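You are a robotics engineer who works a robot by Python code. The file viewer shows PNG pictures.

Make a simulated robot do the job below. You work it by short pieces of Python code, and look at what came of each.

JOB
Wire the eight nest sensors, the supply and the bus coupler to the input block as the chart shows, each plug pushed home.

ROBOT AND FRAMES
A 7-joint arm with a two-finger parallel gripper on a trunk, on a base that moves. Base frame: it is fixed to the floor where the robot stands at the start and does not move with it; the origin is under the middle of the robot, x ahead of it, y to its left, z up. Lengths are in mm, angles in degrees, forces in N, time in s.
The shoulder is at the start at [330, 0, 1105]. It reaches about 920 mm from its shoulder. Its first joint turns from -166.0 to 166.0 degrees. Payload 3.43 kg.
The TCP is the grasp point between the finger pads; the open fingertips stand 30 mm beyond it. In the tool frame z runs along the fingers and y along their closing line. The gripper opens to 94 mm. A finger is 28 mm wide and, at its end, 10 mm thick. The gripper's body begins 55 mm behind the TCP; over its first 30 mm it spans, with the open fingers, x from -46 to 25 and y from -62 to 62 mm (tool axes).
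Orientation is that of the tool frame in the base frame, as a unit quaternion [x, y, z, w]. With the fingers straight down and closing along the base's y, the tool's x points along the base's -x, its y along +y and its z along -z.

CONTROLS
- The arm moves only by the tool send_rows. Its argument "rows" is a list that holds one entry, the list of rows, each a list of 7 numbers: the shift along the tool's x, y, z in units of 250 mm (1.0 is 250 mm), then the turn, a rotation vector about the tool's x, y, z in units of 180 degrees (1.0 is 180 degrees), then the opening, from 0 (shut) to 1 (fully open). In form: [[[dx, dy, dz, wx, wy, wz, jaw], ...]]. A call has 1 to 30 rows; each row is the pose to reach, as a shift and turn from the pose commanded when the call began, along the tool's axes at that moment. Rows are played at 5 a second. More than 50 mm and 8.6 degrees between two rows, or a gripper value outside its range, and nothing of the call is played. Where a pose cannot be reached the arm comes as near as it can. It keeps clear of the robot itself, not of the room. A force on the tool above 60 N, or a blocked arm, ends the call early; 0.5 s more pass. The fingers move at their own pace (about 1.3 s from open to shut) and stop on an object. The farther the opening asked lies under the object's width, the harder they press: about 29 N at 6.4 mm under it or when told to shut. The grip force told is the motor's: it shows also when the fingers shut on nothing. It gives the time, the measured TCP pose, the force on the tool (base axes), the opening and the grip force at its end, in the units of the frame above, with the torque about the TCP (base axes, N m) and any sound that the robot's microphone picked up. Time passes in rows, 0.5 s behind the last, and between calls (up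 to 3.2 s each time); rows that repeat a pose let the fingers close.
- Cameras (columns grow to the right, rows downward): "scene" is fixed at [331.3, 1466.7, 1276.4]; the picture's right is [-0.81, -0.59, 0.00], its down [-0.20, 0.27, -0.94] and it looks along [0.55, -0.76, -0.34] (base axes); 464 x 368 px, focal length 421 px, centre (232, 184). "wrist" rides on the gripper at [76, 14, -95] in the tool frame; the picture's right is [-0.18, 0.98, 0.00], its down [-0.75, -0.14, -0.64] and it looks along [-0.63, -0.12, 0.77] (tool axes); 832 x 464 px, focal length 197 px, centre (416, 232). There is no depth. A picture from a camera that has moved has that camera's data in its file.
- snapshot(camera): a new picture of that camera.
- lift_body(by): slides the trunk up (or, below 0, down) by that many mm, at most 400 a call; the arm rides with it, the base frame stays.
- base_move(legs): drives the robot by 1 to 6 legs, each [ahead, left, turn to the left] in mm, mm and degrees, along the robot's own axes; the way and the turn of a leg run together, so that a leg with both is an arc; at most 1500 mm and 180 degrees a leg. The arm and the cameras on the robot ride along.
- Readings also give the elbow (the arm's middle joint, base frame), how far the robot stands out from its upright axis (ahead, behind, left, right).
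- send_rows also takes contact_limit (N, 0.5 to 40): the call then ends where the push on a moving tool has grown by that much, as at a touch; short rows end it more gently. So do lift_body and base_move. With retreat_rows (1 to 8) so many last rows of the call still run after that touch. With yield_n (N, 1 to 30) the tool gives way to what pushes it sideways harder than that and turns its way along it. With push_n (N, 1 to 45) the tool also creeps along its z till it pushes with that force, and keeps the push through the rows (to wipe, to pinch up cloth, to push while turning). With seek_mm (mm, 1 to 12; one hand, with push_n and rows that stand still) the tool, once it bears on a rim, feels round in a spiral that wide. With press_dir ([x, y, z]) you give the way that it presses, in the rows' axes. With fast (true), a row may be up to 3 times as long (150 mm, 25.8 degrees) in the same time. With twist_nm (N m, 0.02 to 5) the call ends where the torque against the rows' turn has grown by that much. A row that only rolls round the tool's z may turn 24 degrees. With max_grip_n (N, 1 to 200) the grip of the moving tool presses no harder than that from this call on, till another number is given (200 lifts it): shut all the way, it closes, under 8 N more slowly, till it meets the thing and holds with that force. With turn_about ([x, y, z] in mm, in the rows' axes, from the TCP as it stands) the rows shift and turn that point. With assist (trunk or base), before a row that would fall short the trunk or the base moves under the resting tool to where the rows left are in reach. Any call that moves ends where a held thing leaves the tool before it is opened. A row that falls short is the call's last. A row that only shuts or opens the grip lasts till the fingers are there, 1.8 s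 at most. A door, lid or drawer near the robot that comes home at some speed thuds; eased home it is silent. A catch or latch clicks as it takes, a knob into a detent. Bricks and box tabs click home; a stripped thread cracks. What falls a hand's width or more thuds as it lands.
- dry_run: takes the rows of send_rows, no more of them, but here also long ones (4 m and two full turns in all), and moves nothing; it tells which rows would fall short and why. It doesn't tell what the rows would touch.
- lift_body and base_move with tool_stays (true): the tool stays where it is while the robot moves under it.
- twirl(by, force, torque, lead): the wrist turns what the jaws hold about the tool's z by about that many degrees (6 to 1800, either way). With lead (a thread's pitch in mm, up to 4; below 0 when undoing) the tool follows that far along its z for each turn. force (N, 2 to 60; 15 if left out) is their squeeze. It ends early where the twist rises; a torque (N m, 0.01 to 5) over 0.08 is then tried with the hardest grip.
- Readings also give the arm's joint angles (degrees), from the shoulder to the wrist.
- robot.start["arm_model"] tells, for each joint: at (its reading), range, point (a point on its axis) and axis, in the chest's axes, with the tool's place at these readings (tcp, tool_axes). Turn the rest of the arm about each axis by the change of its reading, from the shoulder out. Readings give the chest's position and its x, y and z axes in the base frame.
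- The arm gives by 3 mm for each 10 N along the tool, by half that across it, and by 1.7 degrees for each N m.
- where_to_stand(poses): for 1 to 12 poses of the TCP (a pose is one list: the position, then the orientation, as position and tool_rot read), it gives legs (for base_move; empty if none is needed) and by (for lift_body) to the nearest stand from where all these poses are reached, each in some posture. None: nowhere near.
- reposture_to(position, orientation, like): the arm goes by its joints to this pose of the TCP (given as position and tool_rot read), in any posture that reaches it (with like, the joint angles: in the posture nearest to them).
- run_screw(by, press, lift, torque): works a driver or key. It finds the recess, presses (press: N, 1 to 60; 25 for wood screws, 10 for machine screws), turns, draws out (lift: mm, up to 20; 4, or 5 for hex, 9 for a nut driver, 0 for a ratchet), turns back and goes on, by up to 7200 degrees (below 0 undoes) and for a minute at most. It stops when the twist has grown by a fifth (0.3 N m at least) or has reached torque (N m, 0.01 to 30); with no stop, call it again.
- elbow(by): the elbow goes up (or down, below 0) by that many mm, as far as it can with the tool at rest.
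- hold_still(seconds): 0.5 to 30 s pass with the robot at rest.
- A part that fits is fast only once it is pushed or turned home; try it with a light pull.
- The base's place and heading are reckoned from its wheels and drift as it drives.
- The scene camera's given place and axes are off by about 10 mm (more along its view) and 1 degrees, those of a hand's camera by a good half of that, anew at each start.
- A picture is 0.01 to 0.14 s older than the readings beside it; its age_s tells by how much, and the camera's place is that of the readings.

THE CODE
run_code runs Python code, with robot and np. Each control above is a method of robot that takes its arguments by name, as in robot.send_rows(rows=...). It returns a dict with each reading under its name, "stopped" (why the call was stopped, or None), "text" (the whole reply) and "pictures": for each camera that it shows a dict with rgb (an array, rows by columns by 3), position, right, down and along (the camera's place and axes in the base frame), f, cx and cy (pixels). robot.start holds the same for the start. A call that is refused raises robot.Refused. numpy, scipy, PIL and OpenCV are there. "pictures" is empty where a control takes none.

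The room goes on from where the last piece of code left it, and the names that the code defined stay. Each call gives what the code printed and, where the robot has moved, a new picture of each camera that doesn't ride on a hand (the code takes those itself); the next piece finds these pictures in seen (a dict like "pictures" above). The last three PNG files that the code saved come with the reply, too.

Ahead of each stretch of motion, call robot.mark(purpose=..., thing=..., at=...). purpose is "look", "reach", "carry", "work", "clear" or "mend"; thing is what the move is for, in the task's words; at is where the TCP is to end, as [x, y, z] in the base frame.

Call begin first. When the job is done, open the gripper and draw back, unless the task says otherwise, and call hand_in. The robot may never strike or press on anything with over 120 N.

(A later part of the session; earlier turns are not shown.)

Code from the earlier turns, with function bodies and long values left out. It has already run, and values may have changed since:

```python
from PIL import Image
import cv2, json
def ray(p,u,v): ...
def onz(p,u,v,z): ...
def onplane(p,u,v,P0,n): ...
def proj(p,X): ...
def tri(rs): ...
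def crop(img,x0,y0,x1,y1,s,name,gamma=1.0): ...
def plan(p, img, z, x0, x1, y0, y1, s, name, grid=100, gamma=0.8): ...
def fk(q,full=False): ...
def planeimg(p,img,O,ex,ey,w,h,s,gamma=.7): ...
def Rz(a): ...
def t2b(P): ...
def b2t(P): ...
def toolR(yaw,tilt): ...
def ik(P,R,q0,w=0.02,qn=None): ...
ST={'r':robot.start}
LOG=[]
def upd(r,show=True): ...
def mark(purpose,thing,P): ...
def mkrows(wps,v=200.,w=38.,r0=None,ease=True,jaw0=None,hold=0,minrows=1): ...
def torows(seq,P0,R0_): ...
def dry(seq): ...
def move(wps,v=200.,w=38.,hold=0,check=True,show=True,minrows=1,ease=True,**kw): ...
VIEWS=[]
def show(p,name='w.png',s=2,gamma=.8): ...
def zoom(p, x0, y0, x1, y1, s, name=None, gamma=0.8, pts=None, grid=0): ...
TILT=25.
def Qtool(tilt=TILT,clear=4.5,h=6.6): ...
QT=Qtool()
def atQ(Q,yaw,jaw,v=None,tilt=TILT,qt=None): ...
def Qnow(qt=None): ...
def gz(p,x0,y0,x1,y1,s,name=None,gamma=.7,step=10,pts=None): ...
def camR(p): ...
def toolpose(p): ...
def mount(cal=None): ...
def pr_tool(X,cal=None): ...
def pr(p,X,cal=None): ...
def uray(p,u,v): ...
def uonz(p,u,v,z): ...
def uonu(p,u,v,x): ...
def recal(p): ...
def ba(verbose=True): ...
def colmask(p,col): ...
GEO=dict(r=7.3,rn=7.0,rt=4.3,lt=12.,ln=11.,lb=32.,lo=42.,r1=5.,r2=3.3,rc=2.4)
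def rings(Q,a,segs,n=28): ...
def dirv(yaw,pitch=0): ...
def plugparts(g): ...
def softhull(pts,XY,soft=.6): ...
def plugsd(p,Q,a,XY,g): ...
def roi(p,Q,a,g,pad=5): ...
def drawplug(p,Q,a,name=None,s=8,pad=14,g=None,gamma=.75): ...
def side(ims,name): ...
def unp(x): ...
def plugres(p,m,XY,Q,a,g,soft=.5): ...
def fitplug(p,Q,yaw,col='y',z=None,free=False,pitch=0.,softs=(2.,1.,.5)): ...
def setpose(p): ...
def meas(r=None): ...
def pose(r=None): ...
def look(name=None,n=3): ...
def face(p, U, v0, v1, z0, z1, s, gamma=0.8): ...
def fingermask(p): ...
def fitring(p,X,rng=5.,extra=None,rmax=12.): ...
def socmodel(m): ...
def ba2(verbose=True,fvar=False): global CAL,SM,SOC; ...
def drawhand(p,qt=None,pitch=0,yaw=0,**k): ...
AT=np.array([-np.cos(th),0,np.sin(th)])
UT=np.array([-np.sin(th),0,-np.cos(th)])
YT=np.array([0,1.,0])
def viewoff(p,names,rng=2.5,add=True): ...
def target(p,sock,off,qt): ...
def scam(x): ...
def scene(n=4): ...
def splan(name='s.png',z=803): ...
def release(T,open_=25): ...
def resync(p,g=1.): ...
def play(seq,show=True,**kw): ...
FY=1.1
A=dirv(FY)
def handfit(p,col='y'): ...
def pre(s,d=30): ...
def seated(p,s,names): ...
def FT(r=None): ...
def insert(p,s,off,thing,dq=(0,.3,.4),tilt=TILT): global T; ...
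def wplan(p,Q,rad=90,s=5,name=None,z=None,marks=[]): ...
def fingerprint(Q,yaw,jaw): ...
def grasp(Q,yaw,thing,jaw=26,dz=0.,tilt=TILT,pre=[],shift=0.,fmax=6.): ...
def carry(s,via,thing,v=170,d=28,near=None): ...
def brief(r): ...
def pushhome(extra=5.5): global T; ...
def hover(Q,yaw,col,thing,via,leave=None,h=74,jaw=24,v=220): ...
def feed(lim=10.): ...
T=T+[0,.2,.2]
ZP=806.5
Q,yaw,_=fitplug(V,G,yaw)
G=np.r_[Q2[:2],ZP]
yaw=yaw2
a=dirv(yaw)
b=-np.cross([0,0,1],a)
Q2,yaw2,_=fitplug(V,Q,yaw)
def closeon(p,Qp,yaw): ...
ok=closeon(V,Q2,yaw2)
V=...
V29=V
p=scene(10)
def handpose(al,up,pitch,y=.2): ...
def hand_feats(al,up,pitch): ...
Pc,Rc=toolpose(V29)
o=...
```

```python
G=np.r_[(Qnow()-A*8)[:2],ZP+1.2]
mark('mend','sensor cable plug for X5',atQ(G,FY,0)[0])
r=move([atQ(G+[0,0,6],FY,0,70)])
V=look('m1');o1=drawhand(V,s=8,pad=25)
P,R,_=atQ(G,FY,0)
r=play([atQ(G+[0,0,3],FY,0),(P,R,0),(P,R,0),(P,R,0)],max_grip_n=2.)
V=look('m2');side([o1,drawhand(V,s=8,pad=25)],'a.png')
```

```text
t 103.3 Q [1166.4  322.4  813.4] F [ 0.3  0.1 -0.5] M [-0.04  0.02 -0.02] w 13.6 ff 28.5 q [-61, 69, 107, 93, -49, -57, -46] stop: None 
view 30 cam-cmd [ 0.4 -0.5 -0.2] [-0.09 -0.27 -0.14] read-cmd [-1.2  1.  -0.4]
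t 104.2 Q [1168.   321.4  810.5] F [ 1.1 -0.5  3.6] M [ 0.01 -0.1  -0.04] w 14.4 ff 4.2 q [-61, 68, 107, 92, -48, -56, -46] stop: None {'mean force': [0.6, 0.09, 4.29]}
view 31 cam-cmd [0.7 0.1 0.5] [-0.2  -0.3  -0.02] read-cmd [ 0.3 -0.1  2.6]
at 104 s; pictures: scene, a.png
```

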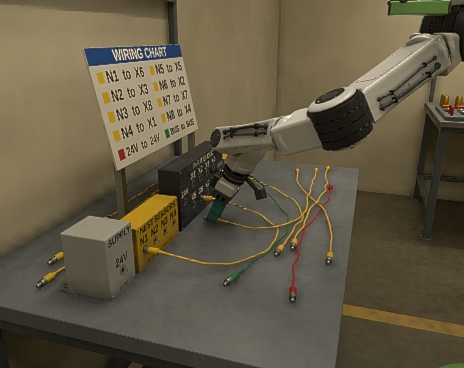

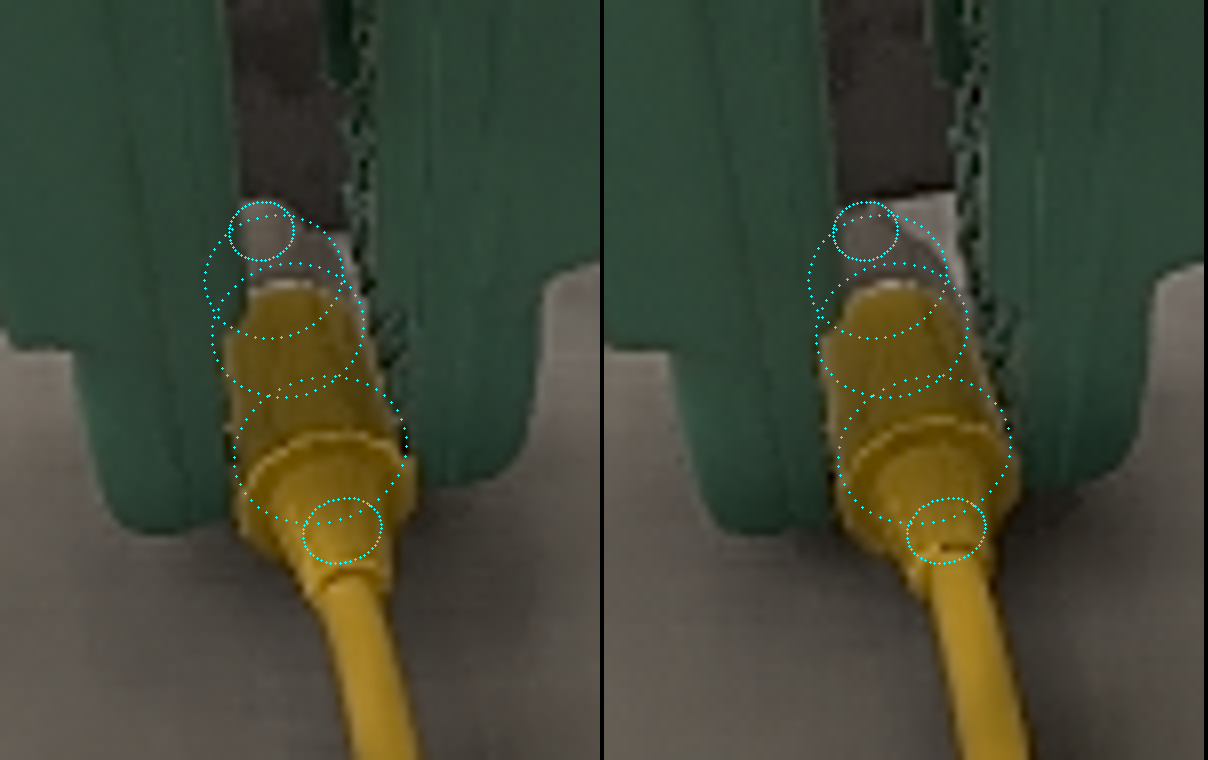

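```python
G[2]=ZP+.2
P,R=pose();P2=atQ(G,FY,0)[0]
r=play([(P,R,18),(P2,R,18),(P2,R,18)],max_grip_n=200.)
V=look('m3');Q2,yaw2,pt=fitplug(V,G,FY);fitplug(V,G,FY,free=True);print(Qnow().round(1))
side([drawhand(V,s=8,pad=25),drawplug(V,Q2,dirv(yaw2),s=8,pad=25)],'a.png')
```

```text
t 105.6 Q [1167.5  322.9  806.3] F [ 0.9 -0.8 -0.5] M [0.03 0.01 0.  ] w 18.2 ff 0.0 q [-61, 68, 107, 92, -48, -56, -46] stop: None 
view 32 cam-cmd [-0.4 -0.8  0.5] [-0.1  -0.11 -0.06] read-cmd [ 0.   1.3 -0.4]
plug [1167.5  318.8  806.5] yaw -6.1 pitch 0.0 rms 0.085
plug [1170.5  318.5  805.9] yaw -6.4 pitch 3.7 rms 0.080
[1167.5  321.6  806.7]
at 106 s; pictures: scene, a.png
```

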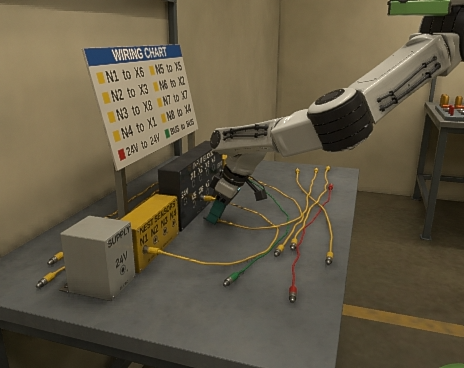

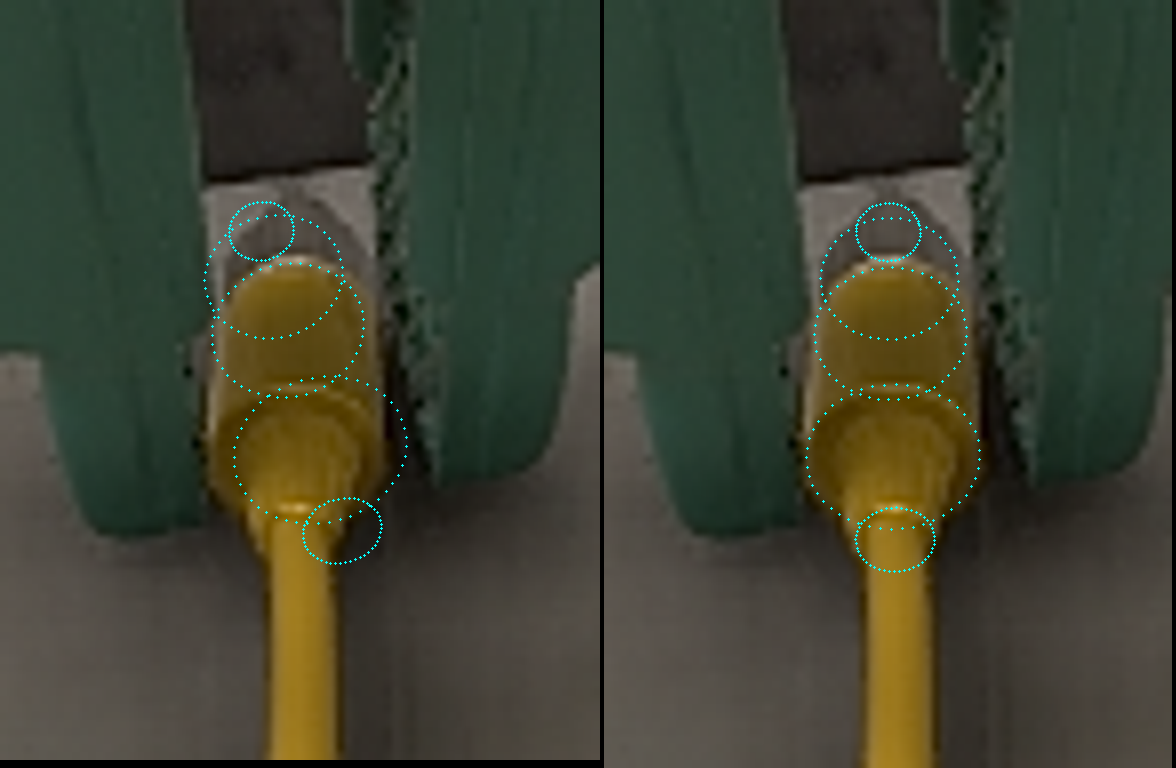

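```python
P,R=pose();P=P+[0,0,-.4]
r=play([(P,R,0),(P,R,0)])
V=look('m4');o1=drawhand(V,s=10,pad=25)
wps=[atQ(pre('X5',28),FY,0,70)];mark('carry','sensor cable plug to X5',wps[-1][0])
r=move(wps)
V=look('preX5');resync(V,.6);off=viewoff(V,['N4','I24','X5','X7','X8','N3']);side([o1,drawhand(V,s=10,pad=25)],'a.png')
```

```text
t 106.6 Q [1167.8  322.9  806.3] F [-0.4  0.2  1.7] M [-0.02 -0.04 -0.01] w 13.6 ff 28.6 q [-61, 68, 107, 92, -48, -56, -46] stop: None 
view 33 cam-cmd [-0.2 -0.7  0.8] [-0.11 -0.18 -0.07] read-cmd [ 0.3  1.4 -0.1]
t 108.2 Q [1175.4  321.9  842.5] F [-0.1  0.4 -0.7] M [ 0.02 -0.02 -0.02] w 13.6 ff 28.9 q [-61, 70, 104, 94, -51, -60, -45] stop: None 
view 34 cam-cmd [-0.8  2.1 -0.3] [-0.09 -0.07 -0.02] read-cmd [-0.2 -0.1 -1.8]
   N4 [ 0.   3.4 -0.1] 0.06;   I24 [ 0.   2.9 -0.1] 0.09;   X5 [ 0.   2.6 -0.2] 0.19;   X7 [ 0.   2.8 -0.2] 0.1;   X8 [ 0.   3.  -0.2] 0.11;   N3 [ 0.   3.4 -0.1] 0.08;
at 108 s; pictures: scene, a.png
```

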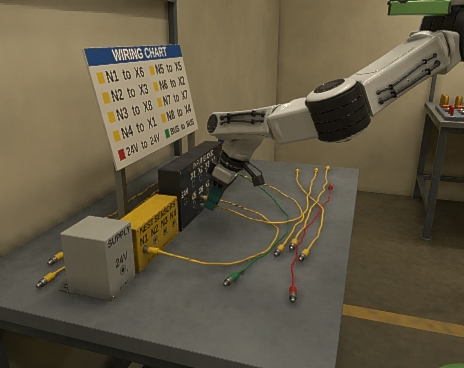

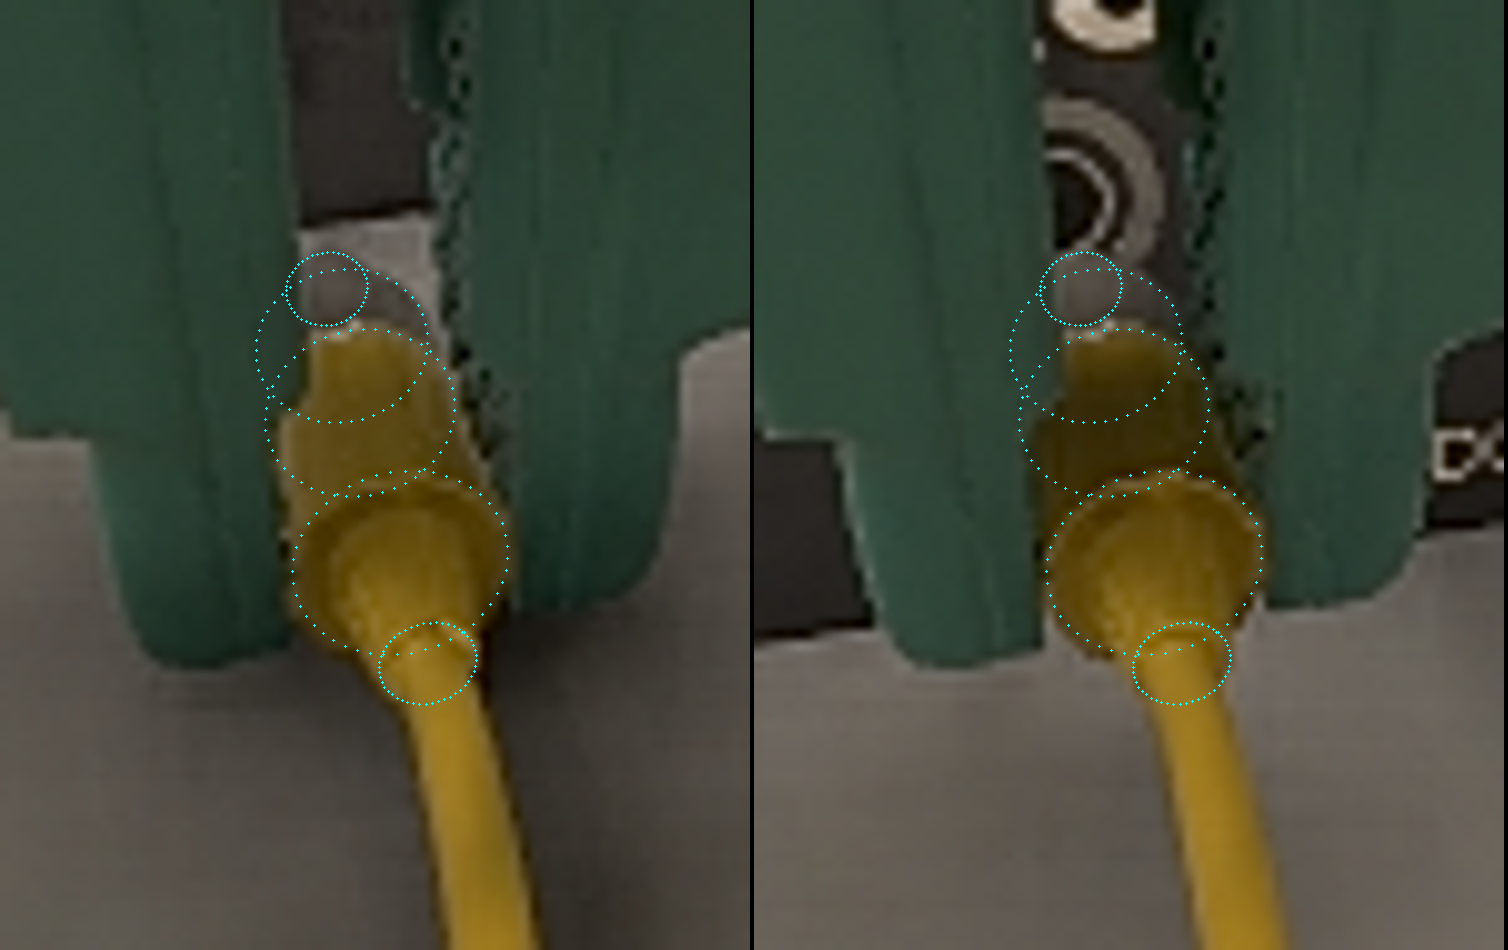

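```python
def insert(p,s,off,thing,dq=(0,.25,.55)):
    global T
    qt=QT+AT*dq[0]+YT*dq[1]+UT*dq[2]
    T=target(p,s,off,qt);print('T',T.round(1))
    mark('work',thing,atQ(T,FY,0)[0])
    r=move([atQ(T-A*14,FY,0,40),atQ(T-A*2,FY,0,11)],contact_limit=9.,ease=False)
    Pm,Rm=meas();d=(Pm+Rm@QT-T)@A;print('depth',round(d,1))
    if d<-7.5: print('ON RIM');return False
    return pushhome()
def pushhome(extra=5.5):
    global T
    F=FT();T=T+np.array([0,np.clip(F[1]/6,-.4,.4),np.clip(F[2]/6,-.4,.4)])
    r=move([atQ(T+A*extra,FY,0,12)],contact_limit=24.,ease=False)
    ok='heard' in r or any('heard' in l for l in LOG[-2:])
    if not ok: print('NO SNAP');return False
    F=FT();Qc=Qnow();T=Qc+A*(F@A)/3.1
    P,R,_=atQ(T-A*2.3,FY,0)
    r=play([(P,R,0)]*3)
    return True
ok=insert(V,'X5',off,'sensor cable plug into X5')
V=look('homeX5');seated(V,'X5',['I24','X7','X8']);splan();drawhand(V,name='a.png',s=6,pad=25);
```

```text
T [1204.   323.8  843.3]
t 110.2 Q [1200.4  322.7  843.8] F [-8.  -1.2  2.4] M [-0.04  0.12 -0.06] w 13.6 ff 29.1 q [-58, 71, 103, 89, -54, -58, -42] stop: None 
depth -3.7
t 111.4 Q [1204.3  323.2  844.2] F [-14.5  -0.4   2.1] M [ 0.    0.21 -0.03] w 13.6 ff 29.5 q [-57, 71, 102, 87, -55, -58, -42] stop: None {'heard': 'snap'}
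t 112.1 Q [1204.3  323.2  844.1] F [ 2.4 -1.9  0.6] M [-0.05 -0.09 -0.03] w 13.6 ff 29.1 q [-57, 71, 102, 88, -54, -58, -42] stop: None {'mean force': [2.13, 0.16, 0.4]}
view 35 cam-cmd [ 1.8 -1.3  1.6] [-0.1  -0.2  -0.15] read-cmd [ 1.6 -0.2  0.3]
   I24 [ 0.  -0.2  1.4] 0.14;   X7 [ 0.  -0.3  1.2] 0.07;   X8 [ 0.  -0.2  1.2] 0.09;
seat offset along,left,up [-0.9  0.2  0.1]
at 112 s; pictures: scene, s.png, a.png
```

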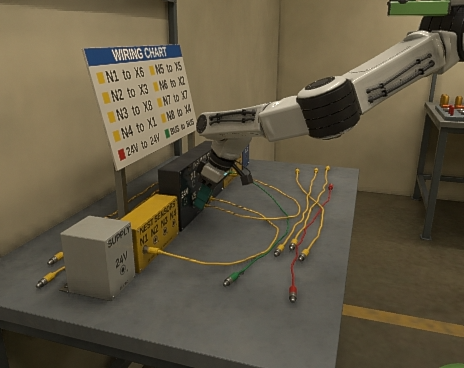

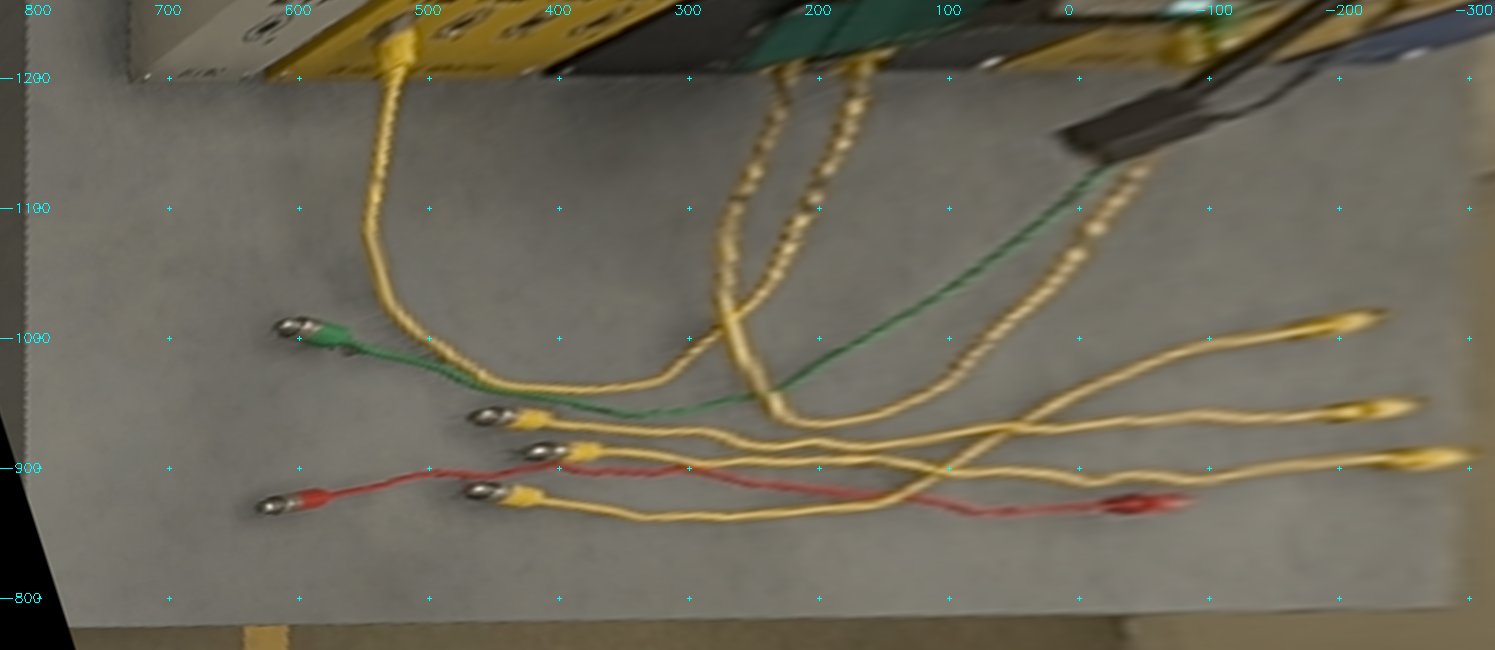

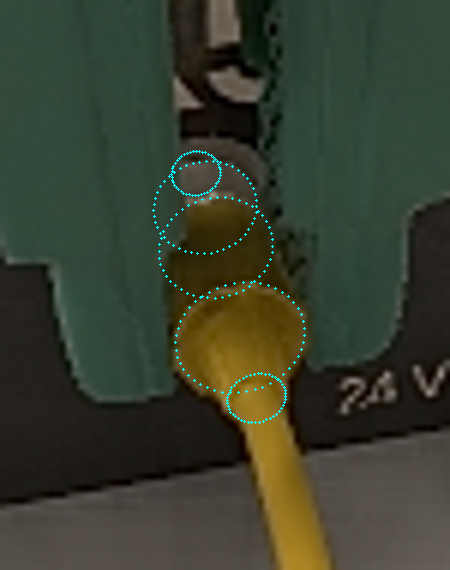

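```python
V,Q,yaw=hover([1008,603],74,'g','green bus cable plug',[([1090,430,915],35)],leave='sensor cable plug in X5')
```

```text
t 112.9 Q [1205.8  323.1  843. ] F [-0.5  0.4 -0.3] M [ 0.   -0.03 -0.01] w 24.4 ff 0.1 q [-57, 71, 102, 88, -54, -58, -42] stop: None 
t 116.1 Q [1006.3  594.3  880. ] F [ 0.1  0.3 -0.2] M [0.03 0.01 0.01] w 26.6 ff 0.1 q [-89, 71, 100, 103, -44, -86, -92] stop: None 
view 36 cam-cmd [-0.2 -0.8 -0.8] [-0.03 -0.17 -0.13] read-cmd [ 0.9  0.9 -0.5]
plug [1007.1  601.6  806.5] yaw 74.5 pitch 0.0 rms 0.091
at 116 s; pictures: scene, w.png, s.png, a.png
```

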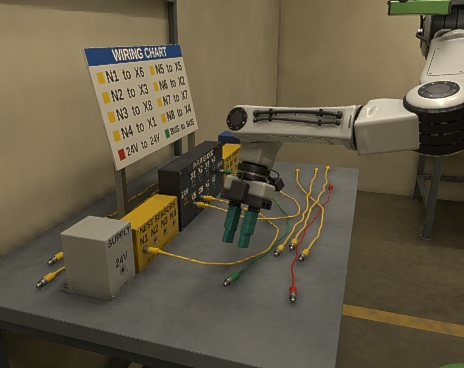

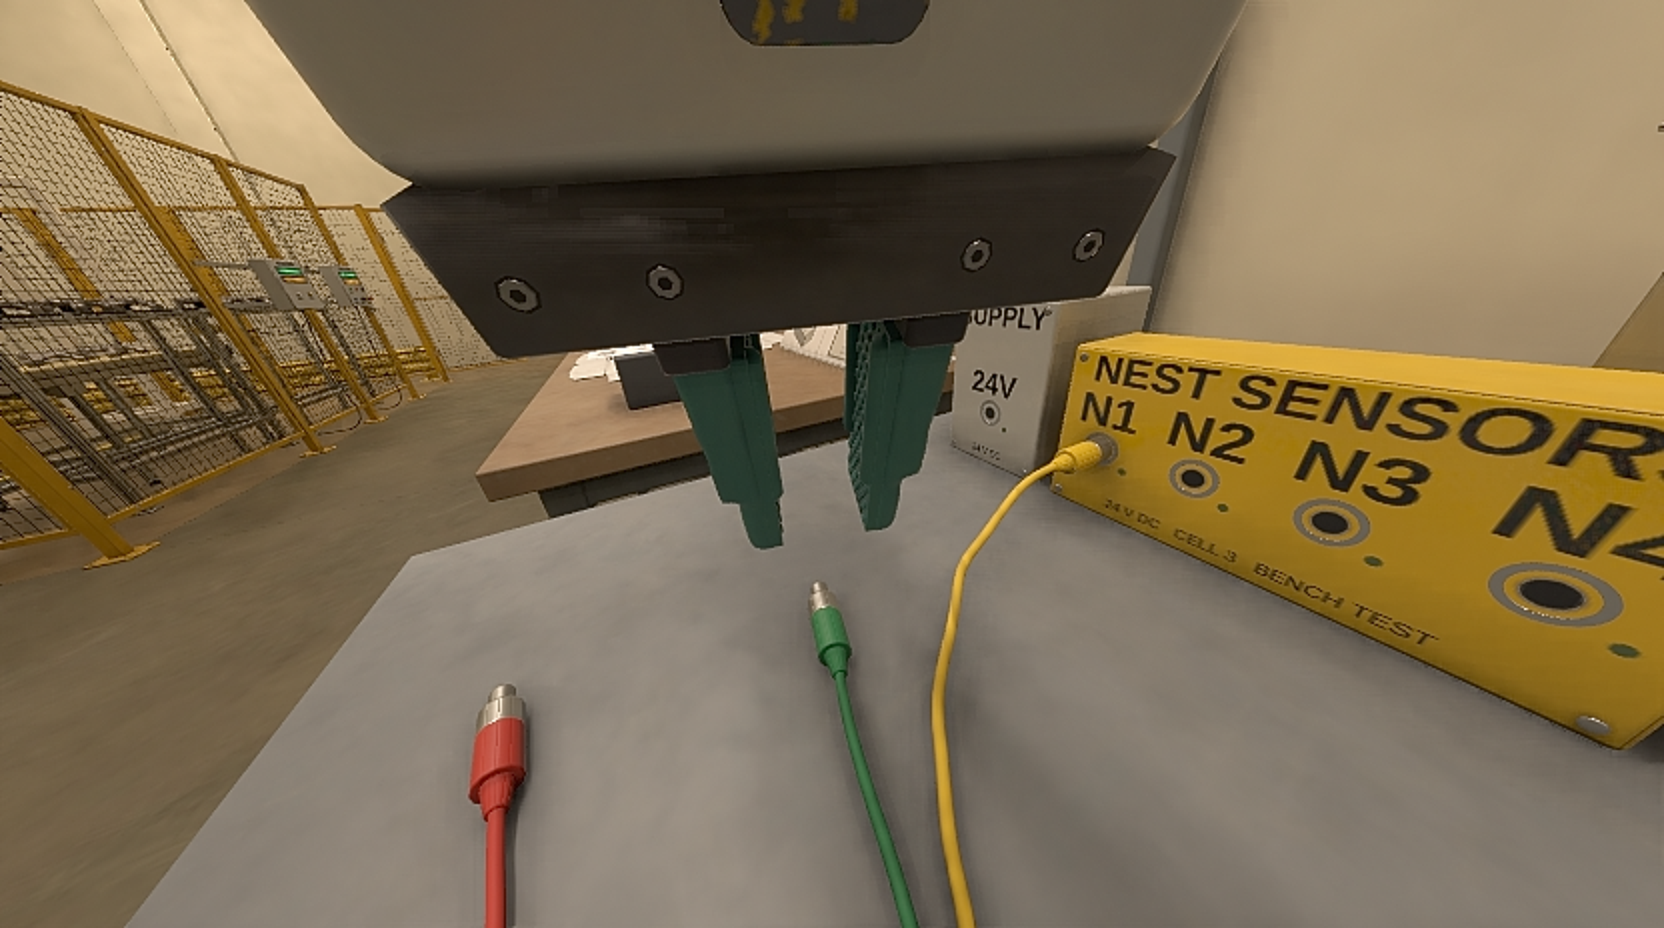

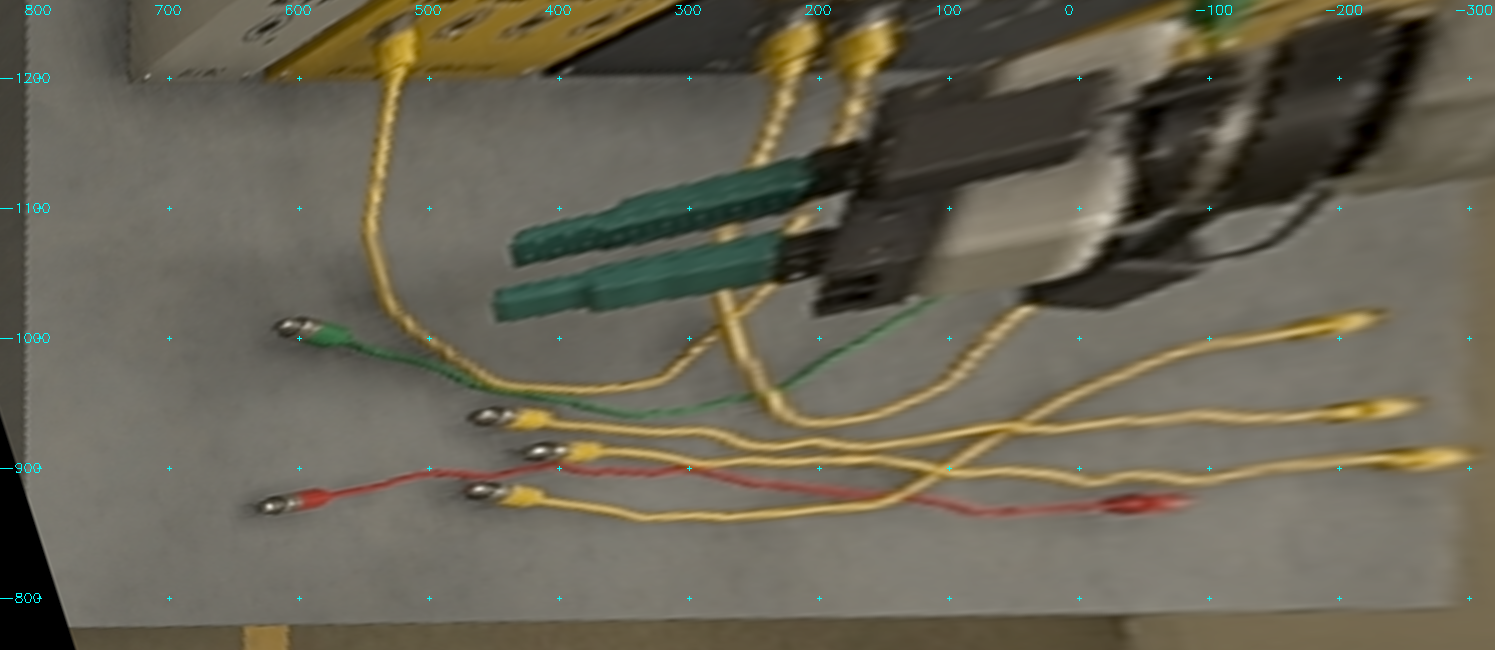

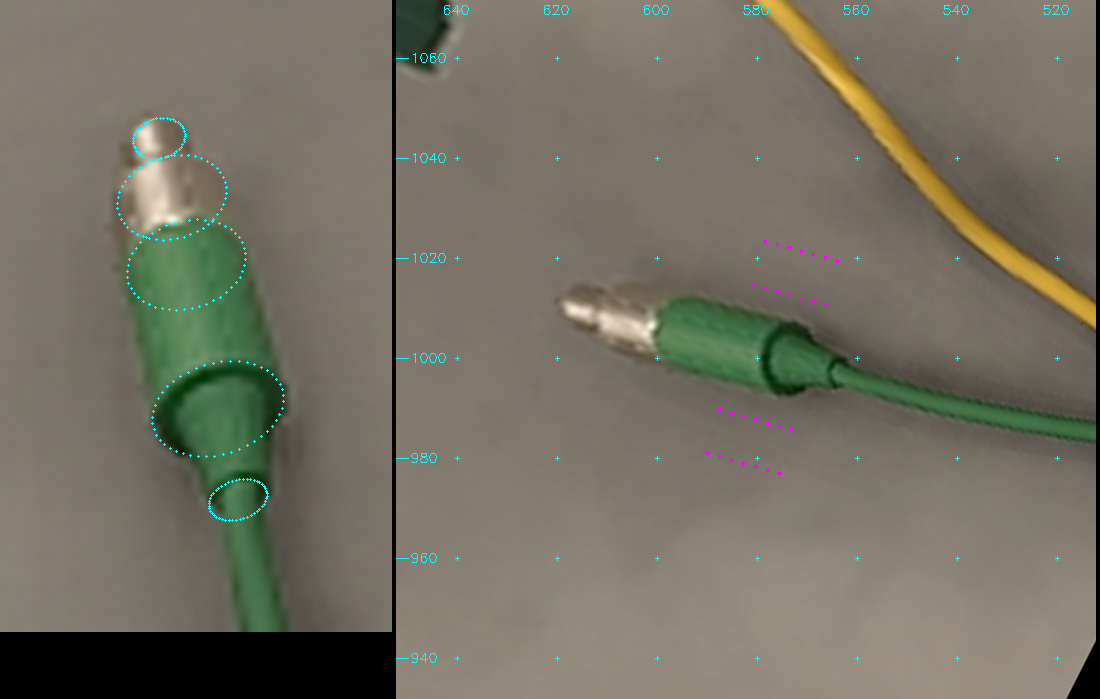

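```python
ok=grasp(Q,yaw,'green bus cable plug',jaw=24)
V=look('gripGL');o1=drawhand(V,s=8,pad=25)
if ok:
    wps=[atQ([1003,585,850],72,0,120),atQ([1000,430,985],40,0),atQ([1025,120,1045],0,0)]
    mark('carry','green plug to BUS on the coupler',atQ(pre('BUS'),FY,0)[0])
    r=move(wps,v=170)
    V=look('topG');side([o1,drawhand(V,s=8,pad=25)],'a.png');p=scene();crop(p['img'],170,90,380,310,5,'b.png',.8);show(V)
```

```text
t 118.0 Q [1006.1  601.7  807. ] F [ 0.3  0.3 -0.8] M [ 0.01 -0.01  0.01] w 23.7 ff 0.0 q [-87, 66, 105, 94, -39, -78, -92] stop: None 
t 118.9 Q [1006.4  601.3  807.3] F [-0.1 -1.3  0.3] M [ 0.02 -0.02 -0.02] w 13.6 ff 28.8 q [-87, 66, 105, 95, -39, -78, -92] stop: None {'mean force': [-0.09, -0.12, 0.24]}
view 37 cam-cmd [-0.1  0.1  3. ] [-0.08 -0.09  0.03] read-cmd [-0.7 -0.3  0.9]
t 123.2 Q [1027.3  120.5 1047.6] F [-0.7 -0.5 -0.3] M [-0.01 -0.02  0.01] w 13.6 ff 29.1 q [-39, 83, 85, 130, -62, -98, -87] stop: None 
view 38 cam-cmd [ 1.6 -1.5  1.7] [-0.08 -0.12 -0.07] read-cmd [2.2 0.6 2.5]
at 124 s; pictures: scene, a.png, b.png, w.png
```

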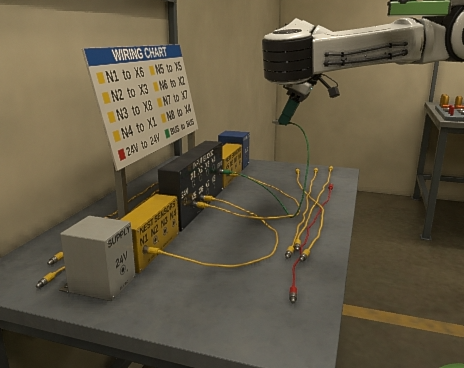

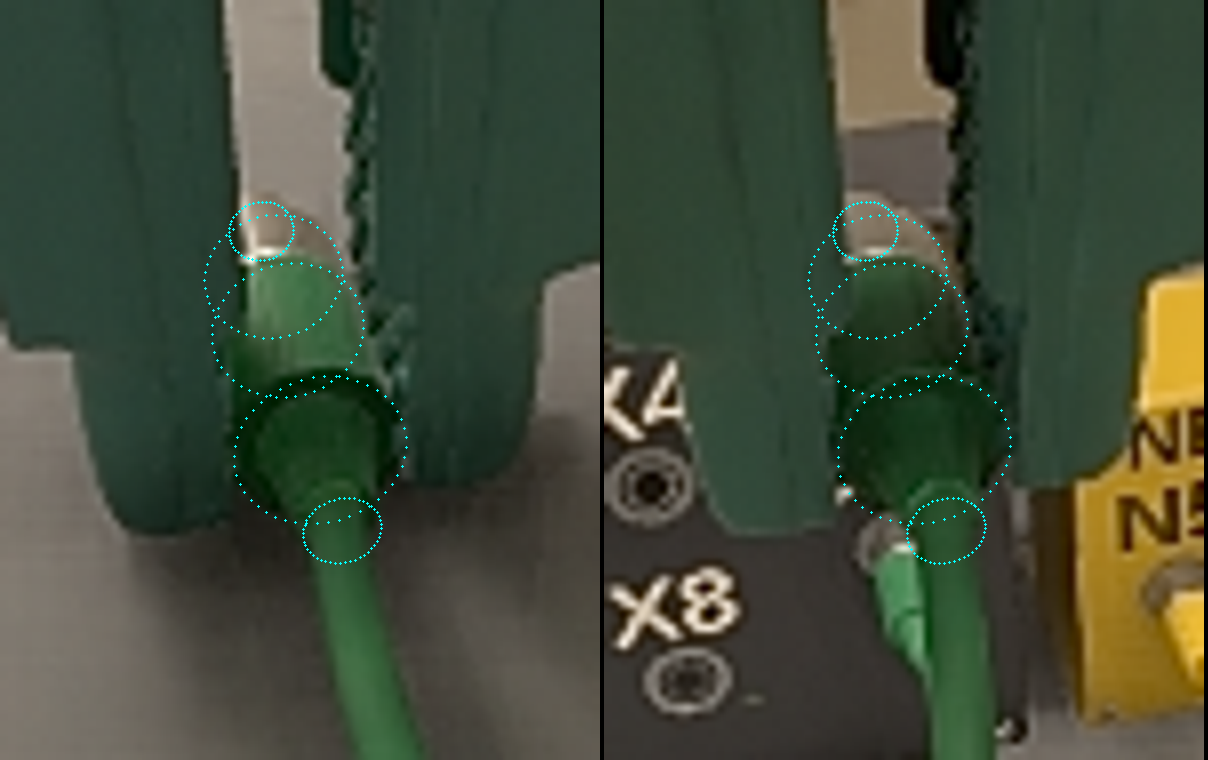

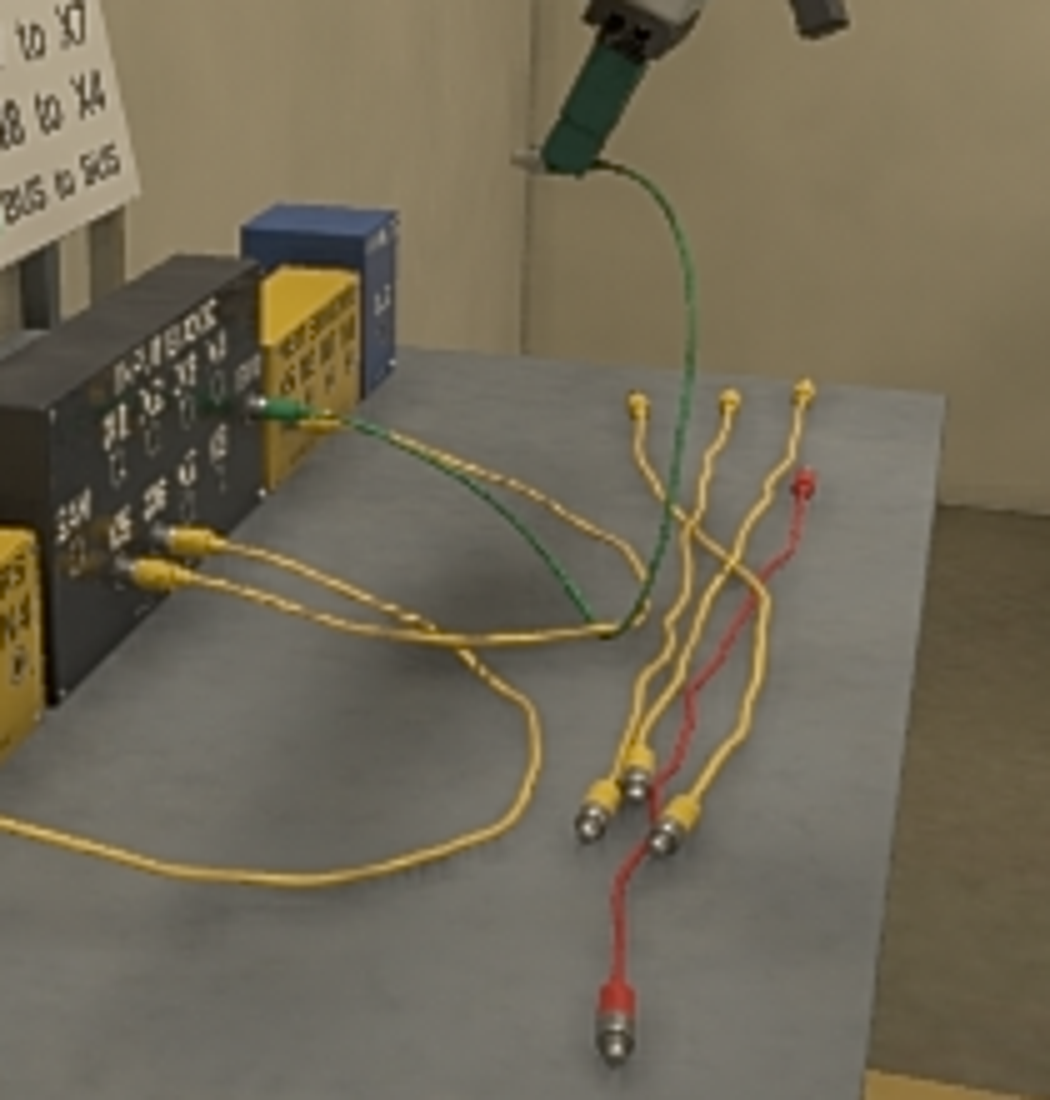

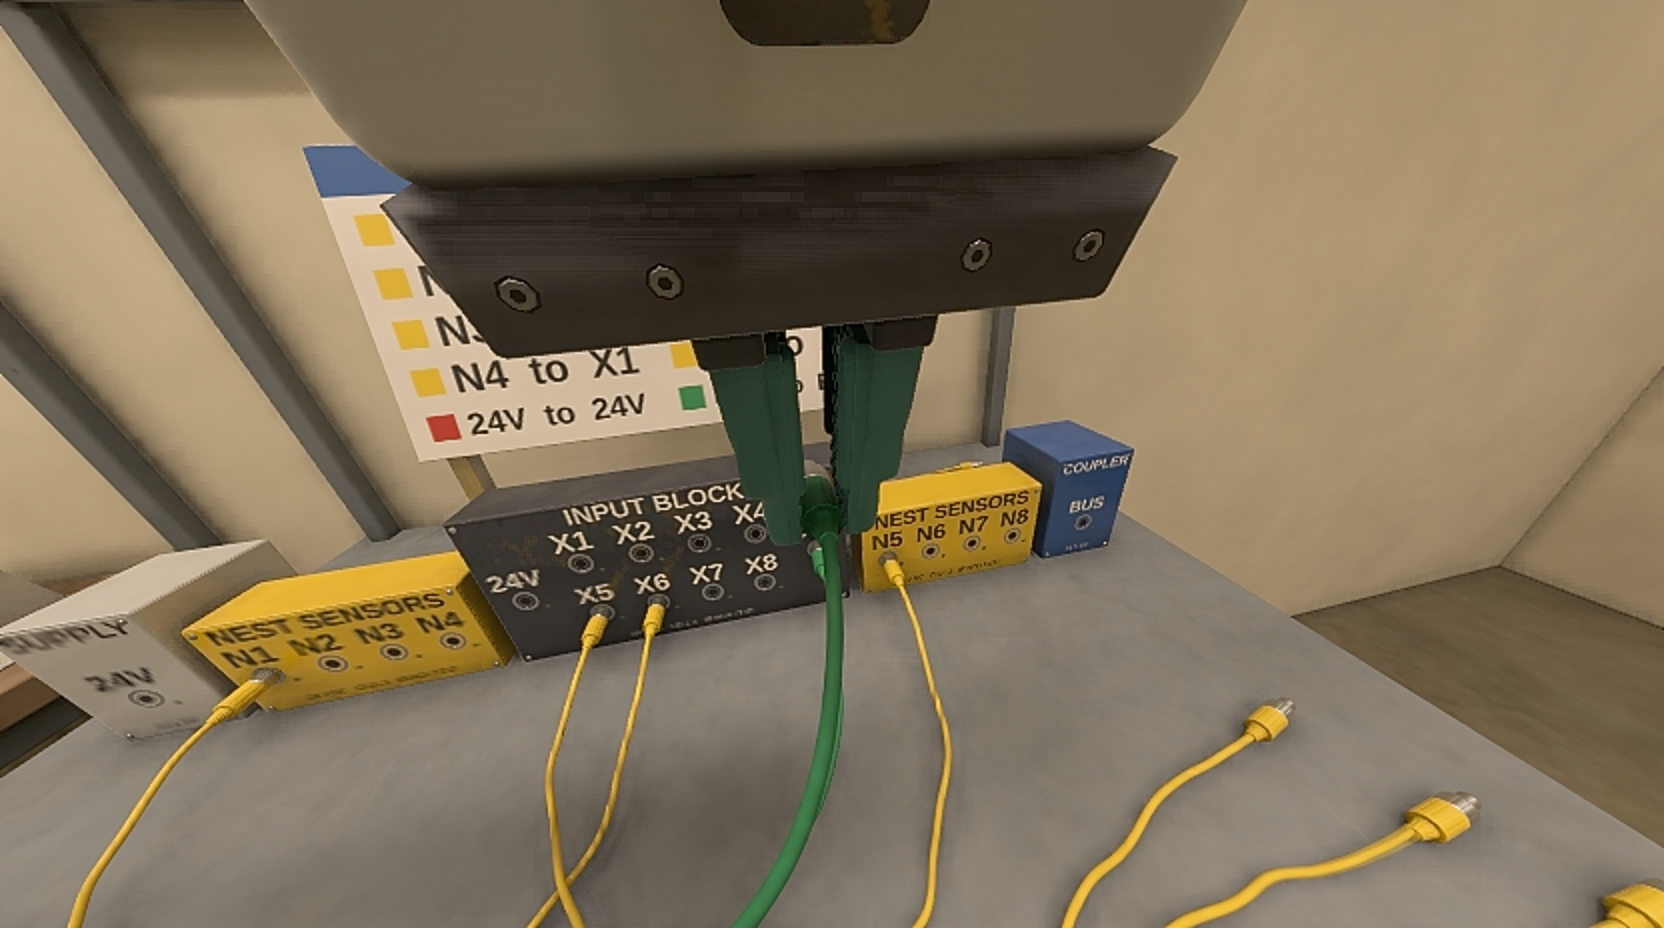

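```python
wps=[atQ([935,-10,1025],0,0),atQ([985,-170,950],0,0)]
r=move(wps,v=140)
p=scene();crop(p['img'],170,90,380,310,5,'b.png',.8);V=look('G2');show(V)
```

```text
t 127.3 Q [ 987.1 -169.9  950.6] F [-0.1  0.  -0.8] M [-0.02 -0.03  0.  ] w 13.6 ff 28.8 q [12, 82, 96, 92, -58, -91, -106] stop: None 
view 39 cam-cmd [ 1.4 -0.7  0.3] [0.35 0.14 0.18] read-cmd [ 2.2 -0.1  0.7]
at 127 s; pictures: scene, b.png, w.png
```

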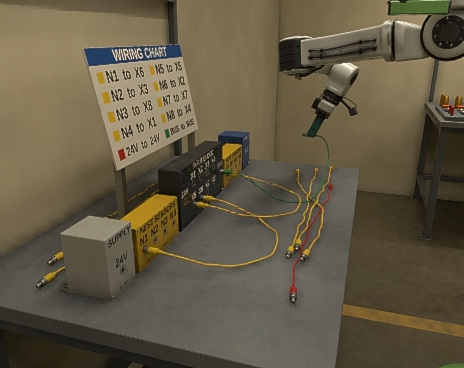

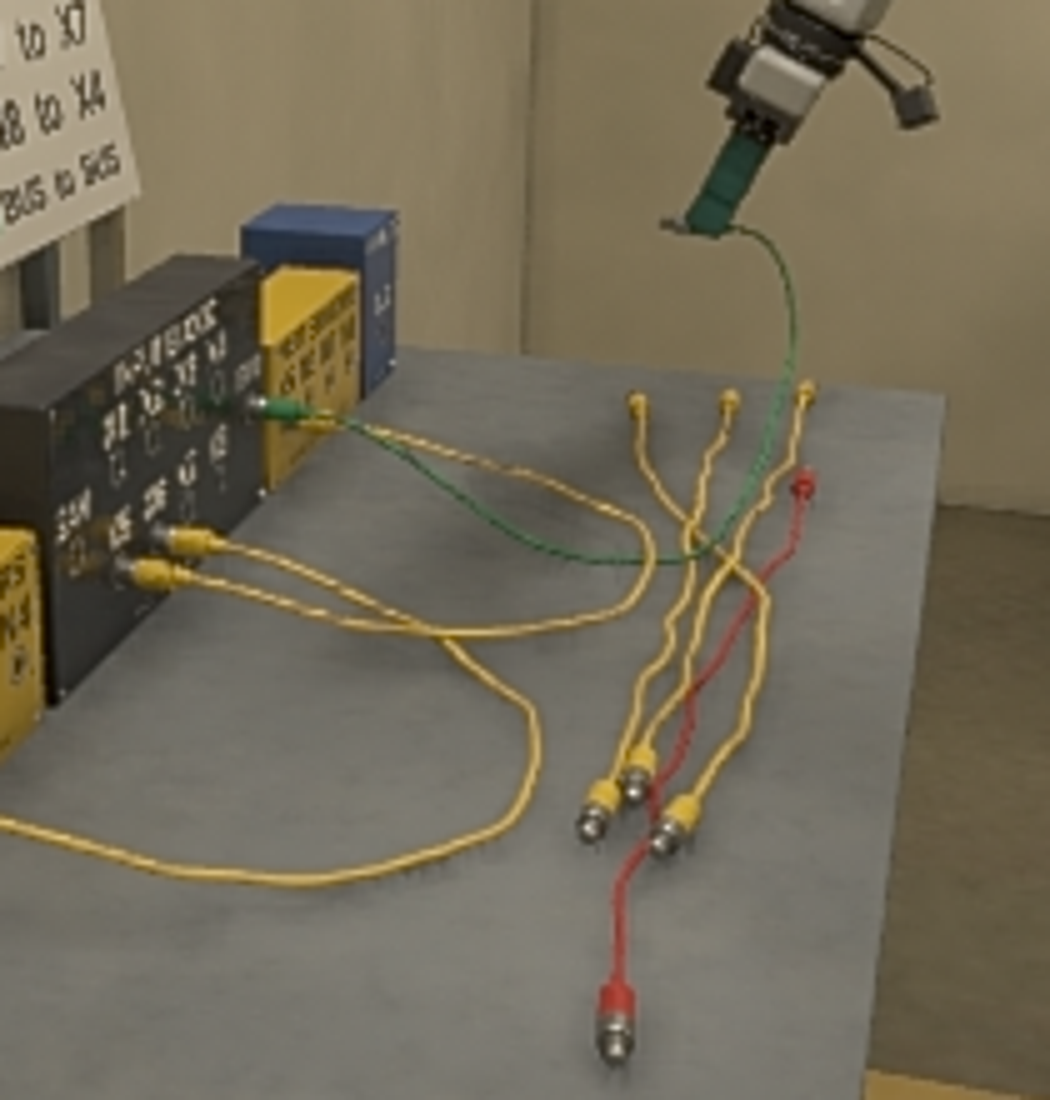

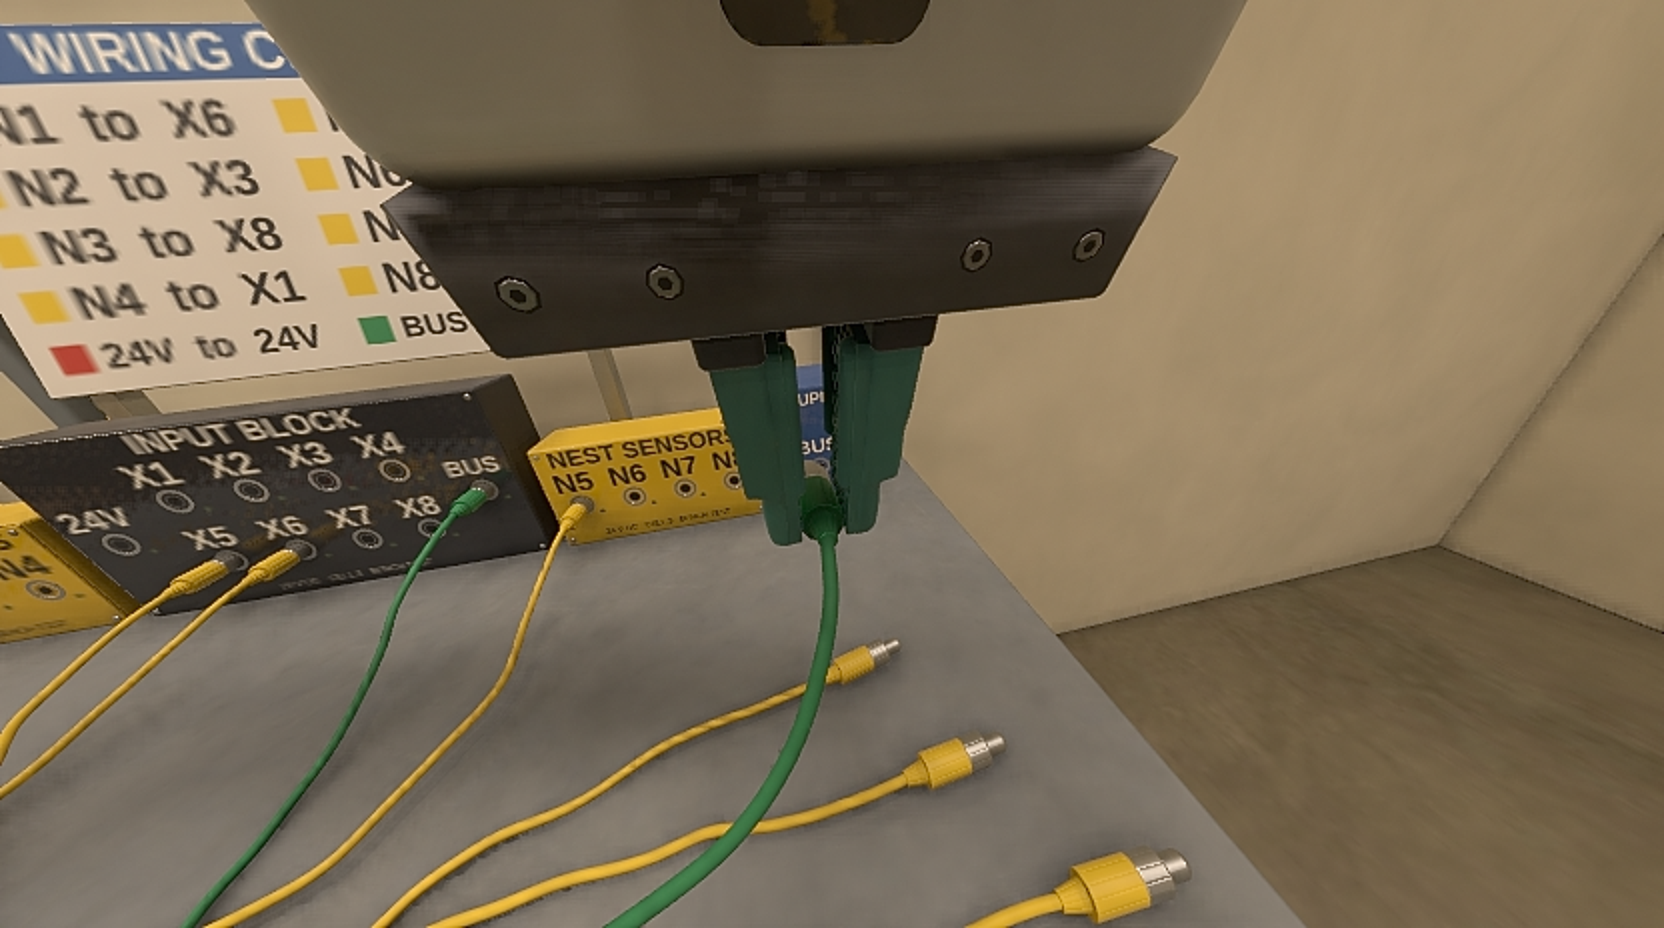

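```python
V,off=carry('BUS',[([1130,-205,915],0)],'green plug to BUS on the coupler',near=['N6','N7','N8','BUS'],v=150)
```

```text
t 129.9 Q [1186.1 -195.9  843.2] F [-0.4  0.  -0.9] M [ 0.03  0.01 -0.02] w 13.6 ff 29.3 q [22, 72, 91, 38, -56, -65, -70] stop: None 
view 40 cam-cmd [ 1.2 -0.5  0.3] [0.15 0.3  0.13] read-cmd [ 1.   0.2 -0.9]
   N6 [0.  0.2 0.1] 0.07;   N7 [0.  0.  0.1] 0.05;   N8 [ 0.  -0.1  0.1] 0.06;   BUS [ 0.  -1.1  0.4] 0.08;
at 131 s; pictures: scene, w.png, s.png, a.png
```

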